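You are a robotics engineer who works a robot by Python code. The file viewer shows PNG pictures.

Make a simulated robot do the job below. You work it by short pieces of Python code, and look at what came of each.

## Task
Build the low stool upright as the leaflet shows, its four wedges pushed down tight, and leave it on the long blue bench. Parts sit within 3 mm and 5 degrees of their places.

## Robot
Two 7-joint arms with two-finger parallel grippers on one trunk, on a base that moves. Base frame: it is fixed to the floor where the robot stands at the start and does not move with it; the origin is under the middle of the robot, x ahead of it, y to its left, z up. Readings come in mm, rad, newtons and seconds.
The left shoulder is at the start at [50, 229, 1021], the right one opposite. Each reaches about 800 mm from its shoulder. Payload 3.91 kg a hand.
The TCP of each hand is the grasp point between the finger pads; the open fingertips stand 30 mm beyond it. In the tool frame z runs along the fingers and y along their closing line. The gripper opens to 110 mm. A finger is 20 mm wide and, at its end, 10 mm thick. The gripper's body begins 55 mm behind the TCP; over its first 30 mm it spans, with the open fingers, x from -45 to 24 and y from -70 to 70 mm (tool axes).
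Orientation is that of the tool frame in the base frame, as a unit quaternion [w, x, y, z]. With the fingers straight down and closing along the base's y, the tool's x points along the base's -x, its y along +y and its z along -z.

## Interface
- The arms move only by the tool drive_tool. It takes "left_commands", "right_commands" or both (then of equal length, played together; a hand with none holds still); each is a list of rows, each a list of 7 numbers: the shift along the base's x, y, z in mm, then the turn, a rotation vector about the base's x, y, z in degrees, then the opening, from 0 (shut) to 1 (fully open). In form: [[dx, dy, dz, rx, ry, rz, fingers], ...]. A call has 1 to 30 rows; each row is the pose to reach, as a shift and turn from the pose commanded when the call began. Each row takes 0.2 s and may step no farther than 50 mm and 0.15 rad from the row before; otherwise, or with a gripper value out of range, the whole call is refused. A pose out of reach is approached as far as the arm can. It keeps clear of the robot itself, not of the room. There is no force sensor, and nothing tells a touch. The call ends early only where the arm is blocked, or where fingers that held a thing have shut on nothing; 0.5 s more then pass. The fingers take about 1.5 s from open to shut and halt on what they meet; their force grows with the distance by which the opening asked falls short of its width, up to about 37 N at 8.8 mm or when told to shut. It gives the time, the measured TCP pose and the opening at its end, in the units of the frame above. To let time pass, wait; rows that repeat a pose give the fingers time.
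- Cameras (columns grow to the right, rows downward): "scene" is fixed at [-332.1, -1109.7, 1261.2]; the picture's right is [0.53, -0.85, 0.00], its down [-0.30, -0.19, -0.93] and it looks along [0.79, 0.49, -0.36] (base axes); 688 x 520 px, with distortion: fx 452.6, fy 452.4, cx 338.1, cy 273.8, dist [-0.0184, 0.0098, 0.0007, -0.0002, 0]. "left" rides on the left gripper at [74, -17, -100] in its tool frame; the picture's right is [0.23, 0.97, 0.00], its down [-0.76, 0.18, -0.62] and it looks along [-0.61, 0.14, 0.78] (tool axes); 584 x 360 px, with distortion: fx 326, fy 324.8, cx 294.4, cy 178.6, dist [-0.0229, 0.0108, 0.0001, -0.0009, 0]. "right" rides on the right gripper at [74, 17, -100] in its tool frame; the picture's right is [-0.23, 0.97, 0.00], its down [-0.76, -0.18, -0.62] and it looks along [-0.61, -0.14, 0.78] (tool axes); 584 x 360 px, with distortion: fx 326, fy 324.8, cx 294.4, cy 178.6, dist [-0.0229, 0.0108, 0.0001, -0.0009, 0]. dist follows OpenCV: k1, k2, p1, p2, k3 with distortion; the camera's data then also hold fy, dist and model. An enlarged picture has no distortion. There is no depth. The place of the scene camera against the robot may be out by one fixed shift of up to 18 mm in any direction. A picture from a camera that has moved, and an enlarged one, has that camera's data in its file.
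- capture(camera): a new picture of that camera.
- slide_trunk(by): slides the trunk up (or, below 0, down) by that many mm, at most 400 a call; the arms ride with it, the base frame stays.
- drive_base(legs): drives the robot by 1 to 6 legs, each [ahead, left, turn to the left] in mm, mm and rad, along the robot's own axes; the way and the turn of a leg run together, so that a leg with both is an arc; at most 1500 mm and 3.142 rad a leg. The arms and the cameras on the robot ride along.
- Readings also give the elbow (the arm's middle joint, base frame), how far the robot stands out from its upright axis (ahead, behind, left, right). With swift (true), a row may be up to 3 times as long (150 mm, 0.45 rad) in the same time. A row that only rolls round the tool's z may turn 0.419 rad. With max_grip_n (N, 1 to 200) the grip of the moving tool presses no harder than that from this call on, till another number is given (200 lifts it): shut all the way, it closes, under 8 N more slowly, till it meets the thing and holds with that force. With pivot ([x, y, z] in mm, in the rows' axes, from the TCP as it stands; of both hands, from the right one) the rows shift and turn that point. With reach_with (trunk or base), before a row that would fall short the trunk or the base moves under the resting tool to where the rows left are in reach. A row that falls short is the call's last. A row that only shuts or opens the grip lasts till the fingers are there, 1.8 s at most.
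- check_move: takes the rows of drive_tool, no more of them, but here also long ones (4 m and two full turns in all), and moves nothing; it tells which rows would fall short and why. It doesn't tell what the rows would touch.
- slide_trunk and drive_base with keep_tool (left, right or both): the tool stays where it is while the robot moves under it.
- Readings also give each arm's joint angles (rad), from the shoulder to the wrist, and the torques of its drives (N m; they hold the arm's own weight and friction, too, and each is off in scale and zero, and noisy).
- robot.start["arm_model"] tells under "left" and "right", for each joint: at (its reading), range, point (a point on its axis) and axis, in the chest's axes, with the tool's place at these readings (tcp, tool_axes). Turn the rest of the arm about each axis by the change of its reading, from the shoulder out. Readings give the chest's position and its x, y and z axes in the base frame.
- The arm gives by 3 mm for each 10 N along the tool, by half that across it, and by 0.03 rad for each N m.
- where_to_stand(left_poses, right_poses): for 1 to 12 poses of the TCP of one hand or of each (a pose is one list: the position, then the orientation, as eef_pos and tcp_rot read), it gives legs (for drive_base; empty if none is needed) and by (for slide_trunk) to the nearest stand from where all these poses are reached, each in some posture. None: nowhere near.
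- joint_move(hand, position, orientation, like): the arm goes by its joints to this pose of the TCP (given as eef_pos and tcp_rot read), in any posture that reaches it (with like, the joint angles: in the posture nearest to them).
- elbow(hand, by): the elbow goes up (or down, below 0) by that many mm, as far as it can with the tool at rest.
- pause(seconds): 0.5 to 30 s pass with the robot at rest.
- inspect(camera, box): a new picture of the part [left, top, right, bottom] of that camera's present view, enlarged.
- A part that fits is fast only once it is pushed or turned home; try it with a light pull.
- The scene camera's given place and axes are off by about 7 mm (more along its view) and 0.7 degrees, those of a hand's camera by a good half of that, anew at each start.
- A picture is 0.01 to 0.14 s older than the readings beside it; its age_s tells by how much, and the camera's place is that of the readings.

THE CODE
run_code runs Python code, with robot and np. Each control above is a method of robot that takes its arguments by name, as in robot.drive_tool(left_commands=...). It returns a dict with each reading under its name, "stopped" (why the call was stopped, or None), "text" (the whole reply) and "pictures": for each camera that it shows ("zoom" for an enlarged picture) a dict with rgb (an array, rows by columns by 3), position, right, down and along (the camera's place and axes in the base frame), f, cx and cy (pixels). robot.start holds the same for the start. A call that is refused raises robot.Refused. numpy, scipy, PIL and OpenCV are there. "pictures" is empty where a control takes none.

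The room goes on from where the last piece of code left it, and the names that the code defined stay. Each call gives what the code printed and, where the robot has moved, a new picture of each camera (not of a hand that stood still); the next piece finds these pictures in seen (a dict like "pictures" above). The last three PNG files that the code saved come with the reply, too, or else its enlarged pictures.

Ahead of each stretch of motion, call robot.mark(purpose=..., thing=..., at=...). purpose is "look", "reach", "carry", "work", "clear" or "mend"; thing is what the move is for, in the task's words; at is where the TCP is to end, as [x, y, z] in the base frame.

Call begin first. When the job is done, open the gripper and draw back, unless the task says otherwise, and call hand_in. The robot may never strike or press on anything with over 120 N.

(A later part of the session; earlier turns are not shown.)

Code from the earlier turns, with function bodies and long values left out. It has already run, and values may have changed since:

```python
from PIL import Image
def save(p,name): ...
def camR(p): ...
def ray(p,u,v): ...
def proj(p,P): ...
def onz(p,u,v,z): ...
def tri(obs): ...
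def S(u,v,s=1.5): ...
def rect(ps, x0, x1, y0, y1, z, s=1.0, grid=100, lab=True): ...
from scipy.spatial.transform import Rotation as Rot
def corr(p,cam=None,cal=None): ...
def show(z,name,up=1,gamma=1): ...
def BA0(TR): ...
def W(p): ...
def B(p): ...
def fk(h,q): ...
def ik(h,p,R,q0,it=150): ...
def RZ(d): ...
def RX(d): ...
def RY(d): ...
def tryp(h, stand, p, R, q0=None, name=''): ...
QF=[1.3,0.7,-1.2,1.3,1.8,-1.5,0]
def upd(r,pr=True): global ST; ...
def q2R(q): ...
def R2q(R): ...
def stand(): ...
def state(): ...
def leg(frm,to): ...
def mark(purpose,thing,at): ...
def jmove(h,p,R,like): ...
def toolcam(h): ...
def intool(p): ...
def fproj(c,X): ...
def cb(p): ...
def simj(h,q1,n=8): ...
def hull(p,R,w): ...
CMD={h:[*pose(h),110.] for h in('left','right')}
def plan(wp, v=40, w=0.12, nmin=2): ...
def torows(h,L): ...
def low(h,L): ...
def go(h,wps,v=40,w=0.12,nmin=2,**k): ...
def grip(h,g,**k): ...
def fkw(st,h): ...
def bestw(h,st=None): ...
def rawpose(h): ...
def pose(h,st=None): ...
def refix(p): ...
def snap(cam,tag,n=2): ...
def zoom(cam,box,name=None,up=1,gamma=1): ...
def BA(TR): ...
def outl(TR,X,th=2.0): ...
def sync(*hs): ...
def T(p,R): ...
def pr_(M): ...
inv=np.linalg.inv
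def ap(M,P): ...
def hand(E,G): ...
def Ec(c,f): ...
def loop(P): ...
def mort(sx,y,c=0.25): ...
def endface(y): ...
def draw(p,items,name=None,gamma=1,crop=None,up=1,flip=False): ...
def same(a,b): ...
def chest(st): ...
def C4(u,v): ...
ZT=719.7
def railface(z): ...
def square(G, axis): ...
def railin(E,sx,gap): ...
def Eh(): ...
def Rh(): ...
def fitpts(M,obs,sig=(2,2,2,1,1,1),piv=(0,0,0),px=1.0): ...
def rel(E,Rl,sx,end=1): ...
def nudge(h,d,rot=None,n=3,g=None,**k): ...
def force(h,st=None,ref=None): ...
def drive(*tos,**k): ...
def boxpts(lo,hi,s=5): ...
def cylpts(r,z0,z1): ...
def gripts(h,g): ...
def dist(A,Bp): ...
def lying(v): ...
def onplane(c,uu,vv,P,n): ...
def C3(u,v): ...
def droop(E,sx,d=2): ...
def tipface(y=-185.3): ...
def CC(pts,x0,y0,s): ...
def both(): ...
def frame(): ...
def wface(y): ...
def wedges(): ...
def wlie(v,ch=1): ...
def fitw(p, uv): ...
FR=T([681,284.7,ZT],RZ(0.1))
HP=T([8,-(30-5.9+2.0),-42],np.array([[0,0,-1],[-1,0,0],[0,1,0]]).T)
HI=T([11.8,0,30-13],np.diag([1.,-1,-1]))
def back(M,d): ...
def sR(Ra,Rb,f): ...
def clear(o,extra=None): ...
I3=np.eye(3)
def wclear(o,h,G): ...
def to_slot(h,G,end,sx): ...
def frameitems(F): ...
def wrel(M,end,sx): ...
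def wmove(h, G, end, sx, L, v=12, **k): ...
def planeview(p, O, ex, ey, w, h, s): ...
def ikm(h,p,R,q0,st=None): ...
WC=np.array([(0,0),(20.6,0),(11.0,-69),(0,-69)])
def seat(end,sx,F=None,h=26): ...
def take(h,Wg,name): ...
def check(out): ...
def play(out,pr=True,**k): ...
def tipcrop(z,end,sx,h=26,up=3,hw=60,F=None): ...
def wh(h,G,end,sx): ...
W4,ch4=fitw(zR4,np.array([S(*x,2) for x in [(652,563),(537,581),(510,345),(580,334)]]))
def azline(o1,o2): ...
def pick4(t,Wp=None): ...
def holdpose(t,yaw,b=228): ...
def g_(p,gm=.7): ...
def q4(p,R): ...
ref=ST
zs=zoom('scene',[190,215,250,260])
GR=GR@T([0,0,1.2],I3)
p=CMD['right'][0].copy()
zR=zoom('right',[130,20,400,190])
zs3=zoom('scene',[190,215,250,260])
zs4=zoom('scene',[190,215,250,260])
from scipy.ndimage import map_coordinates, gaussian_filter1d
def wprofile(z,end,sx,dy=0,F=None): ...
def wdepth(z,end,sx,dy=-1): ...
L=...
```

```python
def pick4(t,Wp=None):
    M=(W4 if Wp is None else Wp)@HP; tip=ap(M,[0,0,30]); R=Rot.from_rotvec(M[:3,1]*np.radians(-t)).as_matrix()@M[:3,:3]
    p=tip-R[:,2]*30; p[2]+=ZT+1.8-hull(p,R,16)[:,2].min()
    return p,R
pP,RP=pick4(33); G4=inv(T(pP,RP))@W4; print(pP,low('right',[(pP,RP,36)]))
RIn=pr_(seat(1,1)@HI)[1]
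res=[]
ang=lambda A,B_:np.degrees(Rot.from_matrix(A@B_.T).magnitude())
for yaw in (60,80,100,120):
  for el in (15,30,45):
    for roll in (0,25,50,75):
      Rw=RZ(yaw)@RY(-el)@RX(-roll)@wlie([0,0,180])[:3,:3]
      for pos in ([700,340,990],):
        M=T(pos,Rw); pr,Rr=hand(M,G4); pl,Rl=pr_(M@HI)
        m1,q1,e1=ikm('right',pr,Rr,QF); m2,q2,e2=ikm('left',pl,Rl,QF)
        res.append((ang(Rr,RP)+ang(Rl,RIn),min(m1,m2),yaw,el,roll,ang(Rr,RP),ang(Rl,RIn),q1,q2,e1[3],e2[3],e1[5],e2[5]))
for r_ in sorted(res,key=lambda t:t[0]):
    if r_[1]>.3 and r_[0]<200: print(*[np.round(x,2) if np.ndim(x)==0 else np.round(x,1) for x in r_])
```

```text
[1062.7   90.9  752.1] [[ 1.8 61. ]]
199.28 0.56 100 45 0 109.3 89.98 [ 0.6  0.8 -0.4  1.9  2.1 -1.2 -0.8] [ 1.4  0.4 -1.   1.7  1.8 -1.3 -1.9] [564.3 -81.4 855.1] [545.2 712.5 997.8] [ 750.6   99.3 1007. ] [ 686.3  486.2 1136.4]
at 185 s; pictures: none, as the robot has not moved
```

```python
for r_ in sorted(res,key=lambda t:t[0])[:26]:
    print(*[np.round(x,2) if np.ndim(x)==0 else np.round(x,1) for x in r_])
```

```text
197.39 0.11 60 15 0 64.05 133.33 [ 1.5  1.  -1.   2.4  1.5 -1.2  0.6] [ 1.1  0.1 -0.7  1.2  2.1 -1.7 -2.7] [ 593.7 -122.8 1023.1] [564.1 616.1 909.7] [ 604.7  159.  1127.6] [ 810.3  507.2 1043.6]
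197.39 -1 60 30 0 68.62 128.77 [ 1.2  1.2 -1.   2.5  1.2 -0.9  0.6] [ 1.9  0.3 -1.8  1.2  2.8 -1.4  3. ] [ 553.6 -154.2  992.1] [ 558.8  664.8 1107.2] [ 600.3  132.1 1071.2] [ 802.3  489.1 1094.1]
199.2 0.23 80 45 0 91.97 107.23 [ 0.7  1.2 -0.7  2.3  1.9 -0.5 -0.5] [ 1.4  0.3 -1.   1.5  1.9 -1.5 -2.3] [ 524.7 -160.1  937.6] [562.6 680.1 992.6] [ 665.2   96.5 1007. ] [ 737.1  482.1 1136.4]
199.25 0.25 80 30 0 86.82 112.43 [ 1.1  1.2 -0.8  2.3  1.8 -0.8 -0.2] [ 1.2  0.3 -0.8  1.5  1.9 -1.5 -2.3] [ 553.3 -150.8  970.6] [549.9 675.5 928.6] [ 667.4  109.1 1070. ] [ 742.8  514.5 1093.5]
199.28 0.56 100 45 0 109.3 89.98 [ 0.6  0.8 -0.4  1.9  2.1 -1.2 -0.8] [ 1.4  0.4 -1.   1.7  1.8 -1.3 -1.9] [564.3 -81.4 855.1] [545.2 712.5 997.8] [ 750.6   99.3 1007. ] [ 686.3  486.2 1136.4]
200.69 -1 60 45 0 75.62 125.07 [ 0.9  1.3 -0.9  2.5  0.6 -0.5  0.8] [ 2.1  0.2 -2.   1.2  2.8 -1.4  3. ] [ 521.4 -169.3  963.9] [ 544.9  638.  1165.3] [ 606.1  116.5 1003.6] [ 785.8  460.4 1137.2]
200.99 0.46 120 45 0 127.19 73.8 [ 0.9  0.6 -0.5  1.6  2.2 -1.5 -1. ] [ 1.5  0.5 -1.2  1.9  1.5 -1.2 -1.4] [613.5 -22.  864.9] [ 534.   730.8 1021.9] [ 829.8  131.1 1007. ] [ 637.1  472.7 1136.4]
202.32 0.33 80 15 0 83.57 118.75 [ 1.3  1.  -0.9  2.2  1.8 -1.2 -0.1] [ 1.   0.2 -0.6  1.6  1.9 -1.4 -2.4] [ 592.7 -122.2  998.4] [531.6 653.2 869.9] [ 672.4  137.3 1127.6] [ 746.4  534.8 1043.6]
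202.51 0.57 100 30 0 105.56 96.95 [ 1.   0.9 -0.6  1.9  2.  -1.2 -0.7] [ 1.2  0.5 -0.9  1.8  1.7 -1.1 -1.9] [592.9 -98.5 921.6] [524.5 723.9 939.1] [ 748.3  111.8 1070. ] [ 680.6  518.6 1093.5]
207.47 0.45 120 30 0 124.59 82.88 [ 1.1  0.7 -0.7  1.6  2.2 -1.6 -1. ] [ 1.4  0.6 -1.1  2.1  1.4 -0.9 -1.4] [634.5 -43.3 927.5] [508.8 756.8 981.7] [ 823.5  142.1 1070. ] [ 620.7  501.2 1093.5]
208.45 0.6 100 15 0 103.24 105.21 [ 1.3  0.9 -0.9  1.9  2.  -1.4 -0.5] [ 1.   0.5 -0.8  1.9  1.8 -1.  -2.1] [618.1 -90.9 981.4] [499.3 719.3 881.6] [ 743.4  140.1 1127.6] [ 677.   539.  1043.6]
213.32 0.58 120 45 25 119.1 94.22 [ 0.6  0.7 -0.3  1.9  2.1 -1.2 -1.1] [ 1.5  0.5 -1.2  1.9  1.5 -1.2 -1.8] [562.6 -69.7 841.7] [ 536.1  727.9 1026. ] [756.2 100.  997. ] [ 637.9  469.  1139.9]
213.63 0.25 100 45 25 101.99 111.64 [ 0.6  1.1 -0.6  2.3  1.9 -0.5 -0.9] [ 1.4  0.4 -1.   1.7  1.7 -1.3 -2.3] [ 522.8 -155.7  922.5] [548.5 706.6 994.1] [670.8  95.3 997. ] [ 685.8  482.5 1139.9]
215.32 -1 80 45 25 85.73 129.59 [ 0.8  1.3 -0.9  2.5  0.5 -0.5  0.6] [ 2.2  0.3 -2.   1.5  2.8 -1.   3. ] [ 517.4 -170.5  959.8] [ 516.1  679.7 1181.6] [605.2 115.1 993.9] [ 735.7  478.8 1140.1]
216.25 0.37 120 15 0 122.99 93.26 [ 1.4  0.7 -1.   1.6  2.2 -1.6 -0.9] [ 1.3  0.7 -1.2  2.1  1.3 -0.6 -1.3] [647.5 -48.4 993.7] [481.6 778.6 963.4] [ 809.1  166.9 1127.6] [ 610.3  519.1 1043.6]
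216.42 -1 80 30 25 83.48 132.94 [ 1.2  1.2 -1.   2.5  1.  -0.8  0.3] [ 1.9  0.5 -1.8  1.5  2.8 -1.   3. ] [ 544.7 -159.9  989.8] [ 525.1  720.4 1114.1] [ 603.3  126.8 1058.8] [ 741.3  512.2 1097.9]
216.57 -1 60 30 25 66.68 149.9 [ 1.4  1.  -1.2  2.5  0.6 -1.3  0.9] [ 1.7  0.3 -1.5  1.2  2.6 -1.5  3. ] [ 600.5 -114.8 1002.7] [ 566.1  673.5 1051. ] [ 589.3  179.2 1064.7] [ 797.7  487.7 1097.8]
217.7 -1 60 15 25 65.22 152.47 [ 1.8  0.9 -1.4  2.5  1.1 -1.4  0.8] [ 1.4  0.3 -1.2  1.2  2.6 -1.5  2.9] [ 618.6  -86.7 1079.9] [565.4 673.2 989.6] [ 557.   204.5 1122.5] [ 808.6  506.7 1048.4]
217.72 0.25 100 30 25 101.27 116.45 [ 1.   1.2 -0.8  2.3  1.8 -0.7 -0.6] [ 1.2  0.4 -0.9  1.8  1.7 -1.2 -2.4] [ 546.9 -154.5  967.6] [527.7 716.9 934.2] [ 669.   105.  1057.9] [ 679.9  515.9 1097.9]
218.81 -1 60 45 25 70.98 147.83 [ 1.   1.1 -1.2  2.5  0.  -1.2  1. ] [ 1.9  0.2 -1.7  1.3  2.6 -1.4  3. ] [ 563.4 -134.3  939.9] [ 559.7  659.9 1110.7] [593.6 162.6 976.6] [ 780.7  458.3 1139.9]
220.32 0.45 120 30 25 119.6 100.72 [ 0.9  0.9 -0.6  1.9  2.  -1.2 -1.1] [ 1.4  0.6 -1.2  2.1  1.4 -0.9 -1.8] [588.9 -94.5 906.8] [509.9 757.6 993.8] [ 751.3  108.6 1057.9] [ 620.9  498.4 1097.9]
220.5 0.02 80 15 25 83.41 137.1 [ 1.5  1.1 -1.1  2.5  1.3 -1.1  0.2] [ 1.6  0.5 -1.5  1.6  2.8 -1.   3. ] [ 586.  -130.  1017.7] [ 527.2  739.7 1026.7] [ 594.9  154.6 1114.1] [ 745.1  533.8 1048.4]
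224.48 0.28 100 15 25 102.17 122.31 [ 1.3  1.1 -0.9  2.2  1.7 -1.  -0.5] [ 1.   0.4 -0.7  1.9  1.7 -1.1 -2.5] [ 581.3 -132.1  992.3] [501.9 707.1 871.6] [ 664.7  129.9 1114.1] [ 676.1  537.5 1048.4]
229.7 0.37 120 15 25 121.23 108.47 [ 1.2  0.9 -0.8  1.9  1.9 -1.3 -1. ] [ 1.4  0.7 -1.3  2.1  1.2 -0.5 -1.7] [610.1 -96.1 963.9] [482.2 783.9 993.8] [ 738.7  130.5 1114.1] [ 610.   517.4 1048.5]
230.07 -1 120 45 50 113.98 116.09 [ 0.4  0.9 -0.3  2.2  2.  -0.6 -1.3] [ 2.6  0.3 -2.3  1.9  2.8 -0.4  3. ] [ 508.8 -121.2  849.3] [ 439.6  651.2 1271.6] [682.8  95.4 964.3] [ 637.9  464.9 1144. ]
232.98 0.02 100 45 50 98.85 134.13 [ 0.5  1.2 -0.7  2.5  0.2 -0.3  0.5] [ 2.3  0.4 -2.1  1.7  2.8 -0.7  3. ] [ 504.7 -166.5  925.5] [ 484.6  694.8 1209.2] [600.2 116.  964.4] [ 683.2  479.1 1142.8]
at 185 s; pictures: none, as the robot has not moved
```

```python
WH4=T([720,345,985],RZ(105)@RY(-32)@wlie([0,0,180])[:3,:3])
p,R,_=CMD['right']; p=p+[0,0,-3.2]
mark('clear','first wedge',p+[0,-10,30])
play({'right':[(p,R,0),(p,R,28)]},pr=False)
pre=pP+[-22,0,42]
pl,Rl=pr_(back(WH4@HI,60)); Rl0=CMD['left'][1]
o=plan({'right':[(p+[0,-10,32],None,28),([800,100,880],sR(R,RP,.3),30),([960,92,850],sR(R,RP,.9),34),(pre,RP,36)],
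        'left':[(CMD['left'][0]+[0,8,32],None,14),([724,270,940],sR(Rl0,Rl,.25),18),([712,380,1040],sR(Rl0,Rl,.85),26),(pl,Rl,30)]},v=38)
ok=check(o); clear(o)
if ok: mark('reach','fourth wedge',pre); play(o)
```

```text
off right [ 1.33  0.51 -0.18] [0.21 0.06 0.03]
every row is in reach
right 18 rows; lowest finger, body above bench [ 43.8 103. ]
left 18 rows; lowest finger, body above bench [100.8 175.9]
left to things [ 26.  49.  59.  68.  80.  95. 112. 121. 126. 128. 131. 134. 136. 137. 135. 129. 123. 119.]
right to things [ 9. 15. 18. 21. 22. 27. 42. 54. 58. 64. 70. 82. 73. 70. 71. 88. 94. 92.]
hand to hand [ 56.  71.  88. 102.  98.  98. 107. 121. 138. 159. 185. 201. 213. 224. 238. 257. 276. 286.]
t 190.1 stand [ 280.6  312.5   11.5 1024. ]
  left [ 713.8  411.3 1024.2] rot [  10.3  -80.6 -145.9] w 29.9 q [1.253, 0.569, -0.812, 1.819, 1.791, -1.244, -1.927] tq [10.96, 0.73, 4.75, 1.12, 0.18, 0.5, 0.05] elb [504.3 744.9 954.2]
  right [1041.2   88.3  791.8] rot [ -0.6 -33.3  -2.1] w 37.0 q [1.29, 0.616, -1.222, 0.88, 0.991, -1.052, 0.545] tq [21.83, 1.94, 3.98, 0.71, -0.18, 0.7, 0.08] elb [654.4 -16.6 959. ]
  off right [ 0.53 -2.58 -2.3 ] [ 0.01 -0.29  0.27]
  off left [-0.69  0.16 -1.62] [ 0.11  0.15 -0.18]
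at 190 s; pictures: scene, right, left
```

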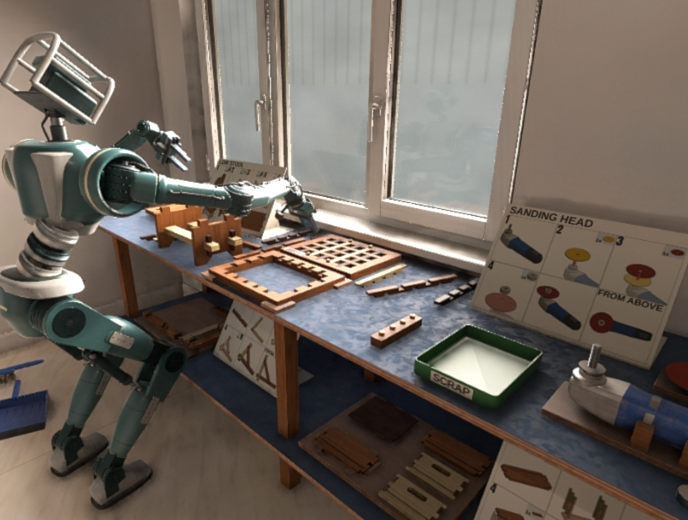

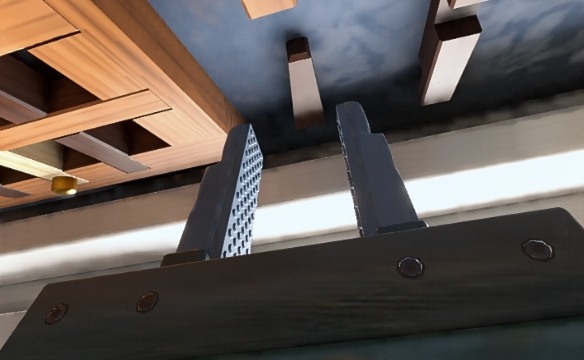

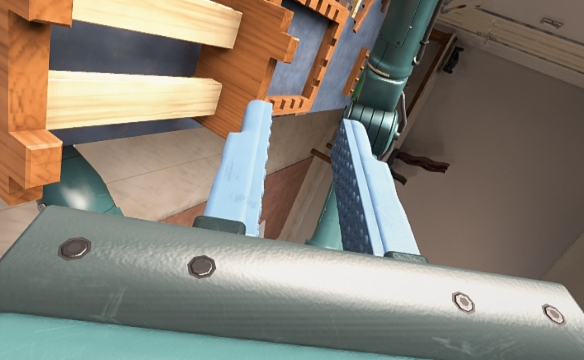

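```python
zR=zoom('right',[220,20,400,150]); draw(zR,[(W4,wedges())],'a.png',0.7,None,2)
zs5=zoom('scene',[190,215,250,260]); print(*wdepth(zs5,-1,1),'|',*wdepth(zs5,-1,-1,-2))
Image.fromarray(np.hstack([tipcrop(zs5,-1,-1),tipcrop(zs5,-1,1)])).save('b.png')
```

```text
23.4 23.1 69.3 2.4 -25.75 | 24.3 24.0 69.3 2.4 -25.8
at 190 s; pictures: a.png, b.png
```

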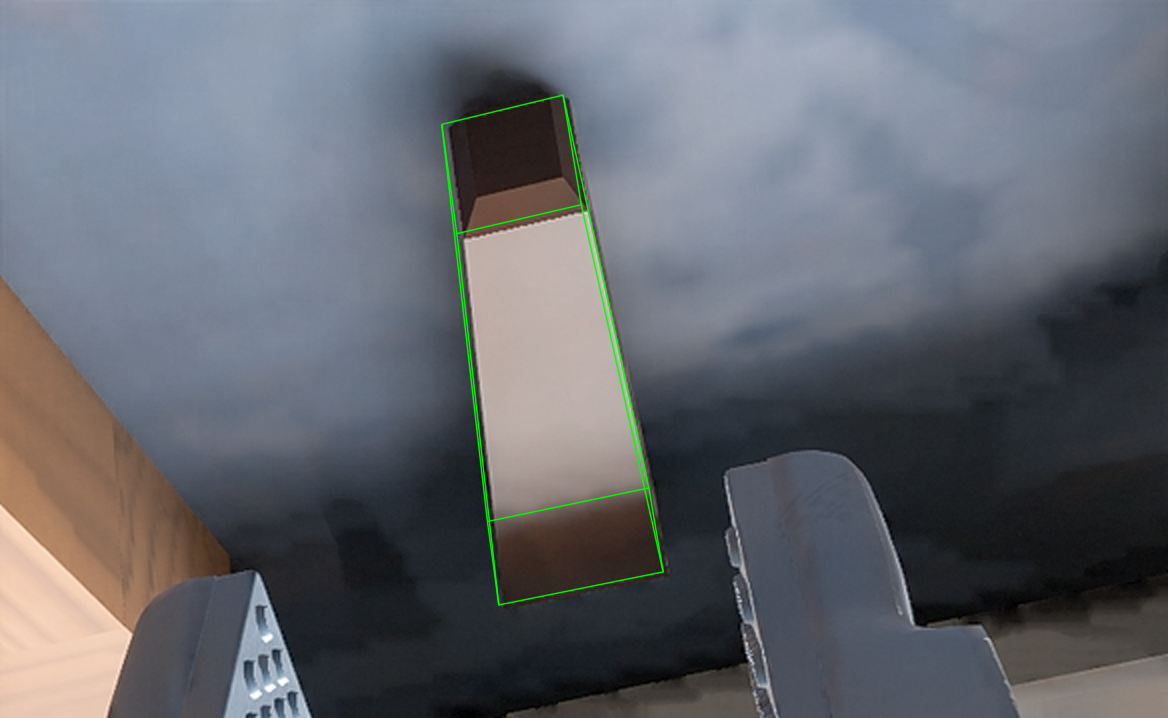

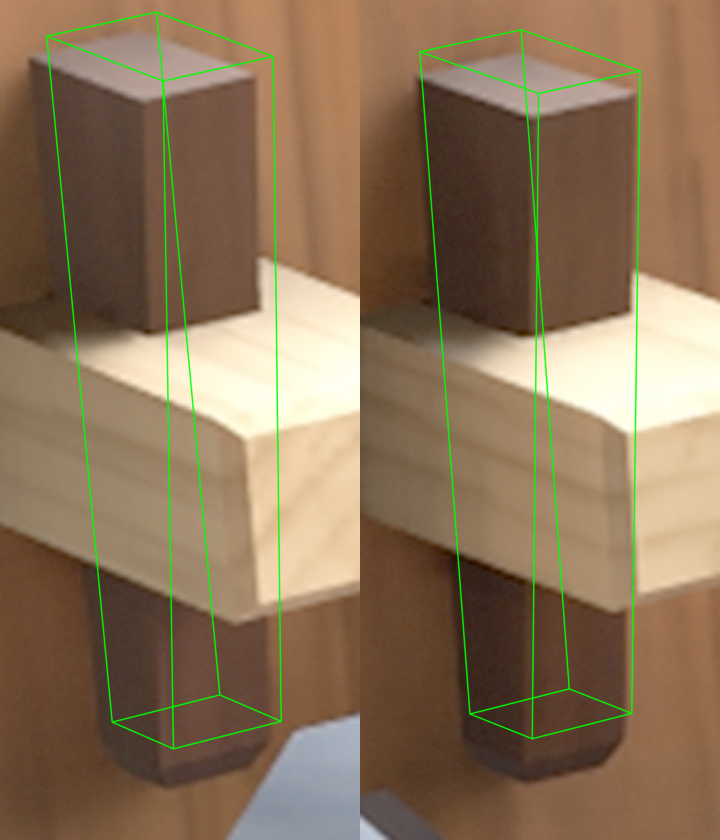

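```python
W4,ch4=fitw(zR,np.array([S(*x,2) for x in [(666,571),(501,605),(464,240),(586,212)]]))
pP,RP=pick4(33); mark('reach','fourth wedge',pP)
go('right',[(pP+[0,0.6,1.0],RP,28)],v=16,pr=False)
p,R=pose('right'); print('lowest',hull(p,R,16)[:,2].min()-ZT, p-pP)
if abs((p-pP)[1])<2.2 and -1.5<(p-pP)[2]<2.2:
    grip('right',0)
    zR=zoom('right',[220,20,400,190]); draw(zR,[(W4,wedges())],'a.png',0.7,None,2)
```

```text
[(np.float64(0.86), 1, array([1122.3,   96.6,  177.5])), (np.float64(2.2), -1, array([1120. ,   76.4,  169.7]))]
  off right [ 0.03 -1.02 -2.64] [ 0.09 -0.11  0.32]
lowest 0.14162924379559172 [ 0.  -0.4 -1.6]
at 192 s; pictures: scene, right
```

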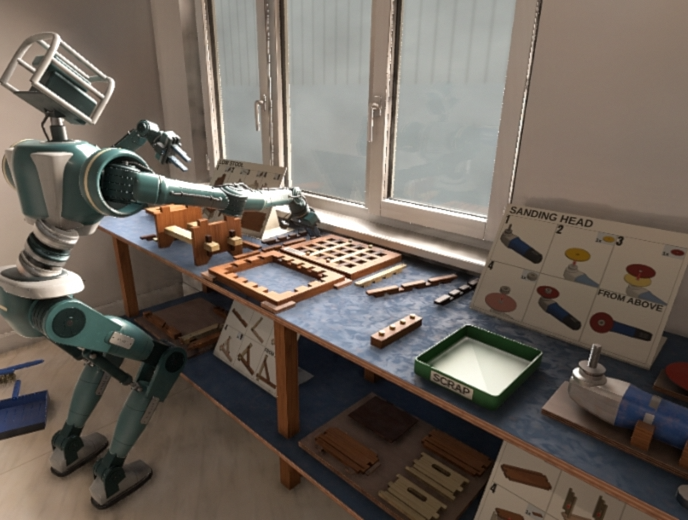

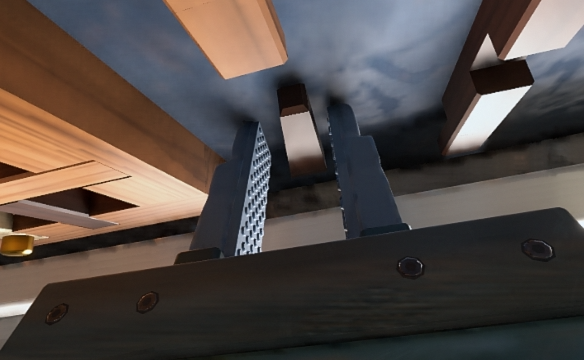

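```python
p,R,_=CMD['right']; p=p+[0,0,0.8]
play({'right':[(p,R,22),(p,R,0)]})
print(hull(*pose('right'),16)[:,2].min()-ZT)
zR=zoom('right',[220,60,400,200]); draw(zR,[(W4,wedges())],'a.png',0.7,None,2)
```

```text
t 192.8 stand [ 280.6  312.5   11.5 1024.1]
  left [ 714.1  411.9 1024.1] rot [  10.4  -80.5 -145.6] w 29.9 q [1.253, 0.571, -0.812, 1.82, 1.789, -1.243, -1.923] tq [10.68, 0.2, 4.83, 0.77, 0.27, 0.49, -0.04] elb [504.3 744.9 954.2]
  right [1064.3   91.9  754.8] rot [ -0.6 -33.4  -2.4] w 10.4 q [1.278, 0.454, -1.197, 0.559, 1.014, -0.925, 0.4] tq [20.67, 1.55, 1.62, 0.74, -0.05, 0.22, 0.07] elb [668.7  30.3 949.1]
  off right [0.69 0.05 0.91] [ 0.13 -0.41  0.12]
4.521152198646064
at 193 s; pictures: scene, right, a.png
```

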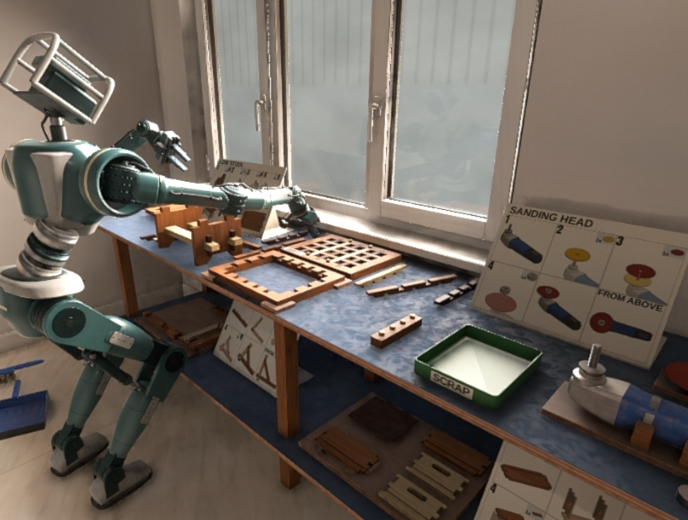

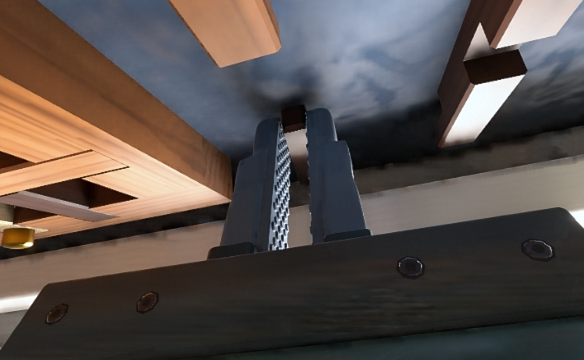

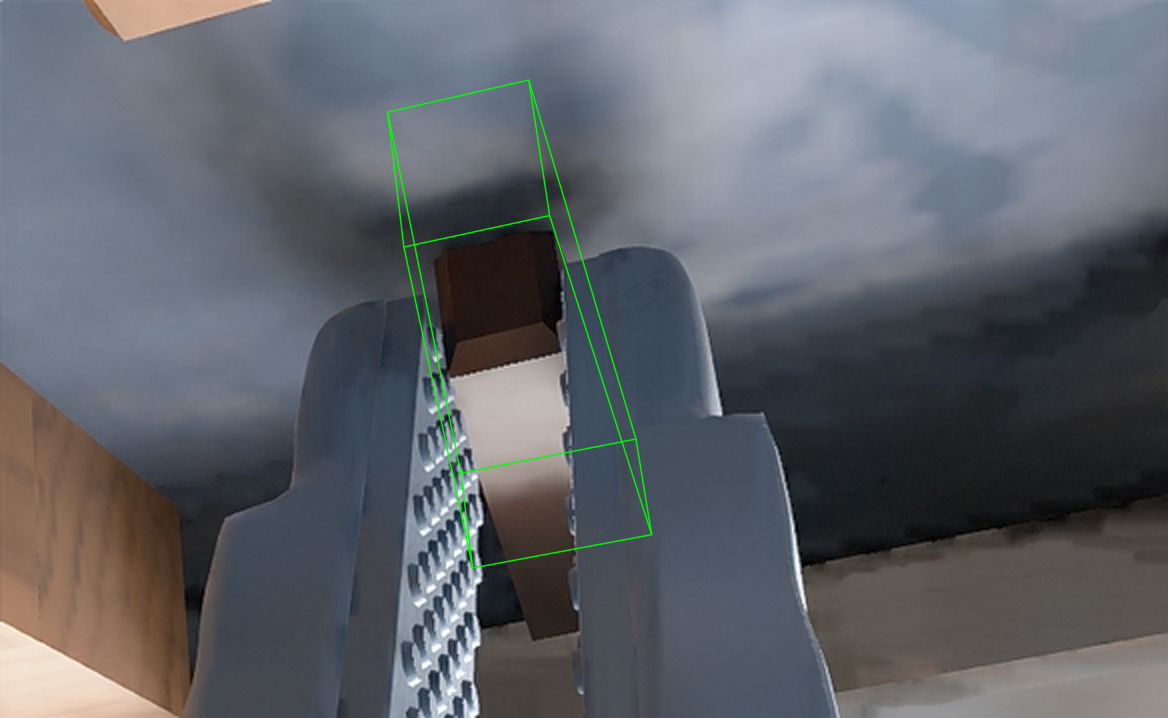

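```python
zs6=zoom('scene',[292,212,336,245]); draw(zs6,[(W4,wedges())],'b.png',0.6,None,2)
zR5=zoom('right',[250,95,350,185]); show(zR5,'a.png',2,0.6)
print(WC, force('right',ref=zR['st']))
```

```text
[[  0.    0. ]
 [ 20.6   0. ]
 [ 11.  -69. ]
 [  0.  -69. ]] [0. 0. 0.]
at 193 s; pictures: b.png, a.png
```

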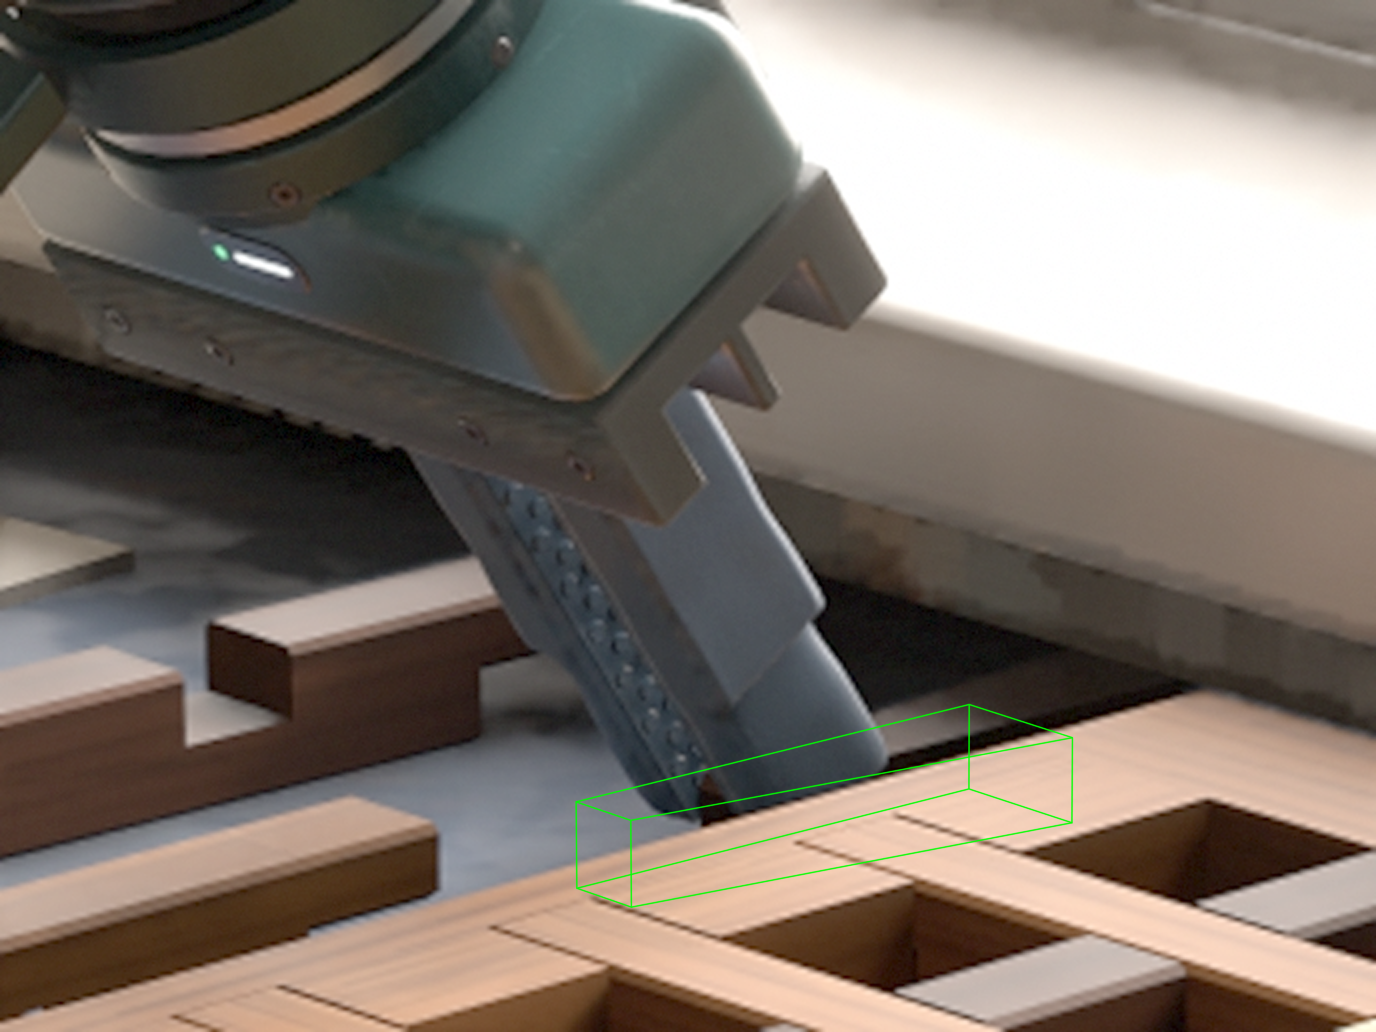

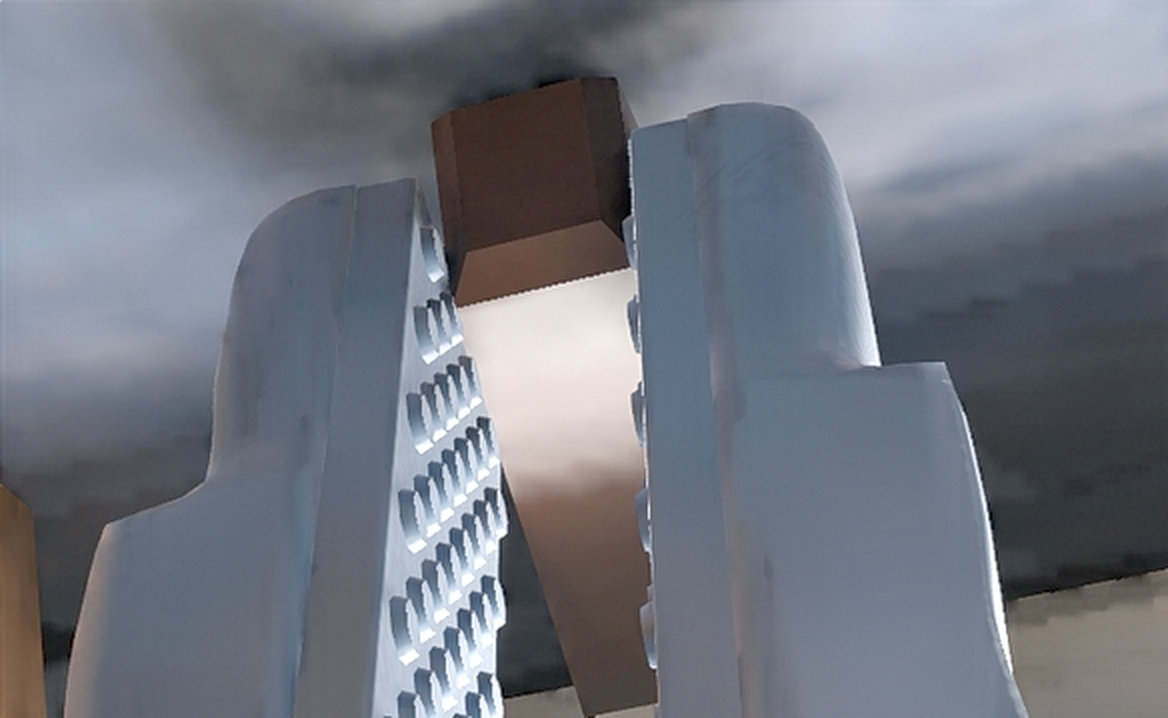

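```python
W4b=fitpts(W4@T([0,0,20],I3),[(zR5,[(11,-5.9,-69),(11,5.9,-69),(0,5.9,-69),(20.6,-5.9,0)],[S(*x,2) for x in[(456,305),(431,124),(616,78),(583,717)]])],sig=(8,8,10,10,10,10),piv=(5,0,-60),px=1.5)
print(W4b.round(2), ap(W4b,[5,0,-69]), ap(W4b,[10,0,0]))
G4=inv(T(*pose('right')))@W4b; print('fingertip centre in wedge',ap(inv(G4),[[0,0,30],[10,0,30],[-10,0,30],[10,0,20]]))
draw(zR5,[(W4b,wedges())],'a.png',0.6,None,2); draw(zs6,[(W4b,wedges())],'b.png',0.45,None,2);
```

```text
fit [ 1.18  0.19  2.66  2.36 -3.32 -0.79] rms px 0.32740882055365234
[[   0.     0.     1.  1144.6]
 [  -1.    -0.     0.    98. ]
 [   0.    -1.     0.   727.8]
 [   0.     0.     0.     1. ]] [1075.7   92.   725. ] [1144.7   88.   727.9]
fingertip centre in wedge [[  5.9  -4.5 -63.7]
 [  5.3   0.7 -72.2]
 [  6.4  -9.7 -55.1]
 [  5.2  -7.9 -77.4]]
at 193 s; pictures: a.png, b.png
```

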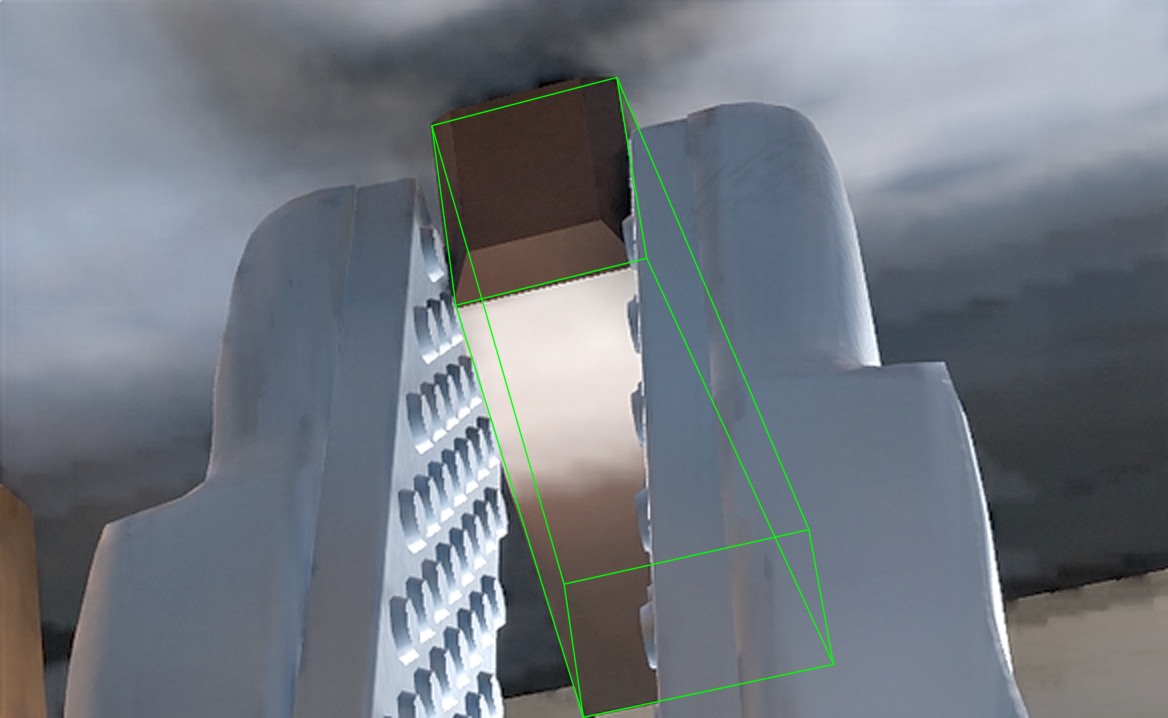

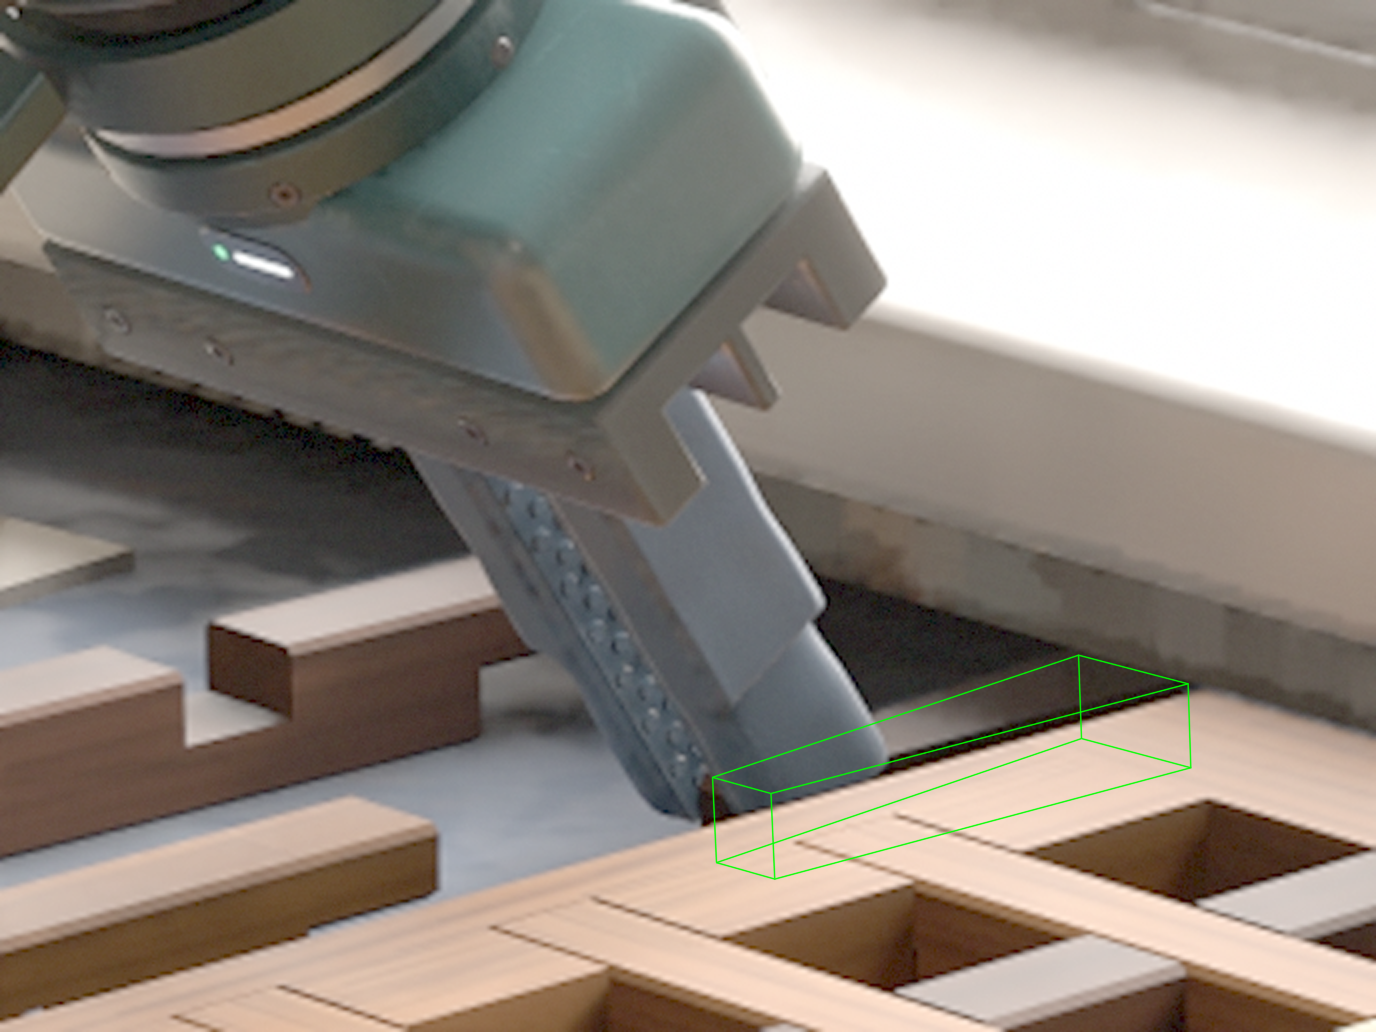

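```python
Wn=T([-13,0,0],I3)@W4
for t in(24,27,30): print(t,ikm('right',*pick4(t,Wn),QF)[:2])
p=CMD['right'][0]+[-34,1,-0.5]
mark('mend','fourth wedge',p); go('right',[(p,None,0)],v=12)
print(hull(*pose('right'),16)[:,2].min()-ZT)
zR=zoom('right',[220,60,400,200]); draw(zR,[(T(*pose('right'))@G4,wedges())],'a.png',0.7,None,2);
```

```text
24 (np.float64(0.22429432784548292), array([ 1.4,  0.3, -1.3,  0.3,  1.2, -1. ,  0.2]))
27 (np.float64(0.47193295953025316), array([ 1.3,  0.4, -1.3,  0.5,  1.2, -1. ,  0.3]))
30 (np.float64(0.6069942063576804), array([ 1.3,  0.5, -1.3,  0.6,  1.1, -1. ,  0.4]))
t 194.0 stand [ 280.6  312.5   11.5 1024.5]
  left [ 714.1  411.8 1023.9] rot [  10.5  -80.5 -145.7] w 29.9 q [1.253, 0.571, -0.813, 1.82, 1.789, -1.243, -1.925] tq [10.85, 0.22, 4.7, 1.11, 0.28, 0.51, 0.03] elb [504.1 748.5 955.6]
  right [1031.2   92.9  754.3] rot [ -0.7 -33.4  -2.4] w 10.3 q [1.237, 0.627, -1.274, 0.915, 0.974, -0.984, 0.62] tq [18.98, 1.42, 3.17, 0.07, 0.07, 0.01, -0.01] elb [650.2 -17.9 946.2]
  off right [1.57 0.12 0.91] [ 0.05 -0.43  0.03]
4.0473019272060355
at 194 s; pictures: scene, right, a.png
```

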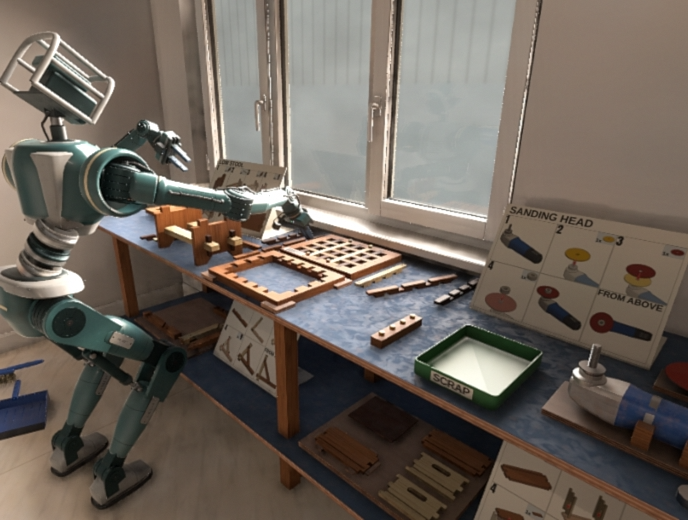

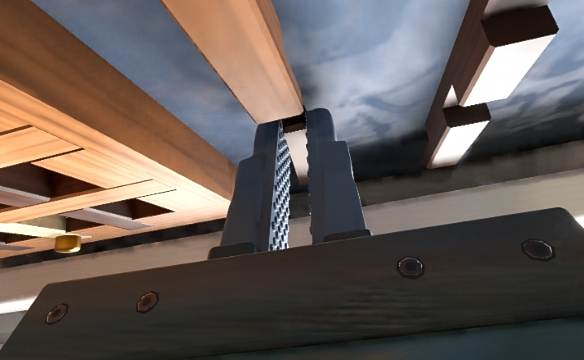

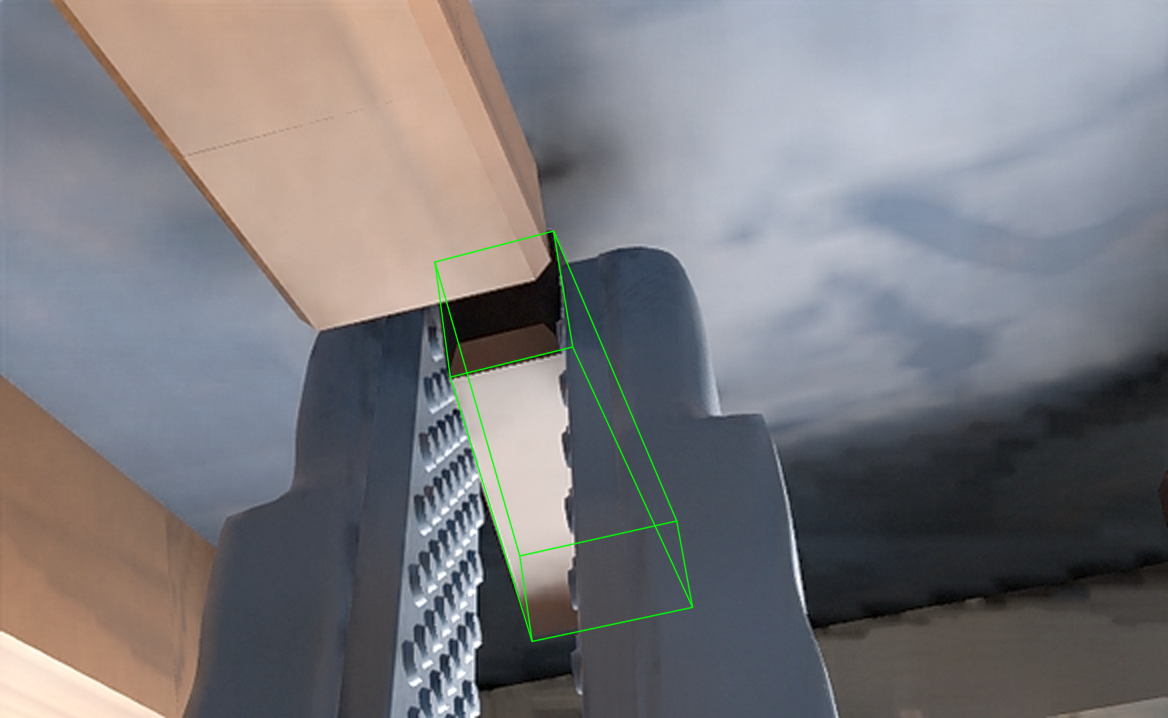

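```python
zR6=zoom('right',[250,95,350,185]); draw(zR6,[(T(*pose('right'))@G4,wedges())],'a.png',0.6,None,2)
a=np.asarray(zR5['rgb']).astype(float).mean(2); b=np.asarray(zR6['rgb']).astype(float).mean(2)
for im in(a,b):
    out=[]
    for x in(245,270,295):
        g=gaussian_filter1d(im[125:170,x-3:x+4].mean(1),1.0,order=1); i=np.argmax(g); out.append(125+i+(g[i-1]-g[i+1])/(2*(g[i-1]-2*g[i]+g[i+1])))
    print([round(x,2) for x in out])
```

```text
[np.float64(149.82), np.float64(143.83), np.float64(137.91)]
[np.float64(150.47), np.float64(144.72), np.float64(138.82)]
at 194 s; pictures: a.png
```

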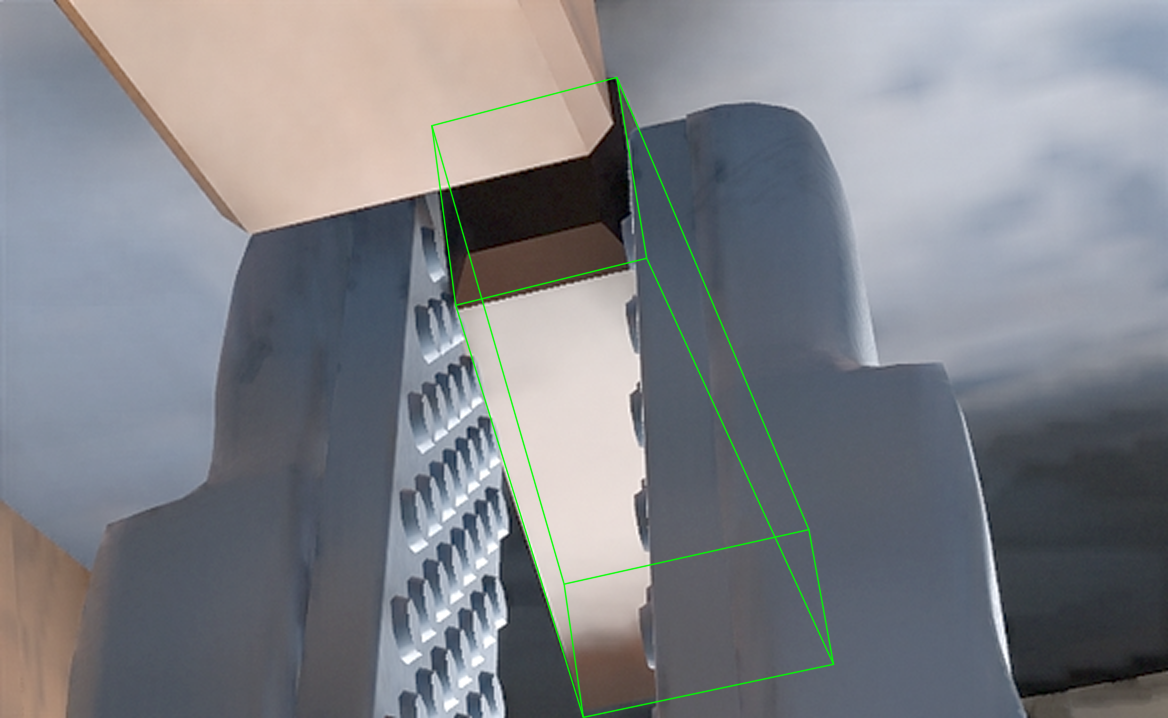

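```python
p0,R0_,_=CMD['right']; pr,Rr=hand(WH4,G4)
o=plan({'right':[(p0+[-3,0,35],None,0),([940,115,880],sR(R0_,Rr,.25),0),([810,200,965],sR(R0_,Rr,.7),0),(pr,Rr,0)]},v=36)
ok=check(o); clear(o); wclear(o,'right',G4)
if ok:
    mark('carry','fourth wedge',pr); play(o)
    zR=zoom('right',[220,60,400,200]); draw(zR,[(T(*pose('right'))@G4,wedges())],'a.png',0.7,None,2)
    zL=zoom('left',[200,0,400,150]); draw(zL,[(T(*pose('right'))@G4,wedges())],'b.png',0.6,None,2)
```

```text
every row is in reach
right 19 rows; lowest finger, body above bench [17.3 76.5]
right to things [ 89.  91.  94.  79.  76.  80.  86.  89.  93.  98. 101. 102. 100.  93.  85.  77.  69.  65.  63.]
hand to hand [283. 278. 281. 284. 286. 273. 261. 245. 229. 215. 204. 194. 179. 161. 145. 131. 117. 107. 102.]
wedge to things [270. 267. 252. 227. 199. 175. 155. 138. 124. 113. 108. 107. 107. 107. 103.  82.  64.  53.  48.]
t 198.2 stand [ 280.6  312.5   11.5 1023.7]
  left [ 714.2  411.3 1023.6] rot [  10.5  -80.5 -145.7] w 29.9 q [1.255, 0.569, -0.812, 1.819, 1.789, -1.244, -1.923] tq [10.53, -0.04, 5.13, 0.88, 0.3, 0.49, 0.02] elb [504.  745.  954.1]
  right [747.5 265.6 970.9] rot [ 57.1 -42.7  89.9] w 10.3 q [1.117, 0.941, -0.855, 1.772, 2.217, -1.223, -0.857] tq [16.83, 1.94, 4.57, -0.11, 0.41, 0.72, 0.18] elb [ 600.7 -108.7  951.3]
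  off right [ 0.79 -0.49  2.19] [ 0.18 -0.23  0.14]
at 198 s; pictures: scene, right, a.png, b.png
```

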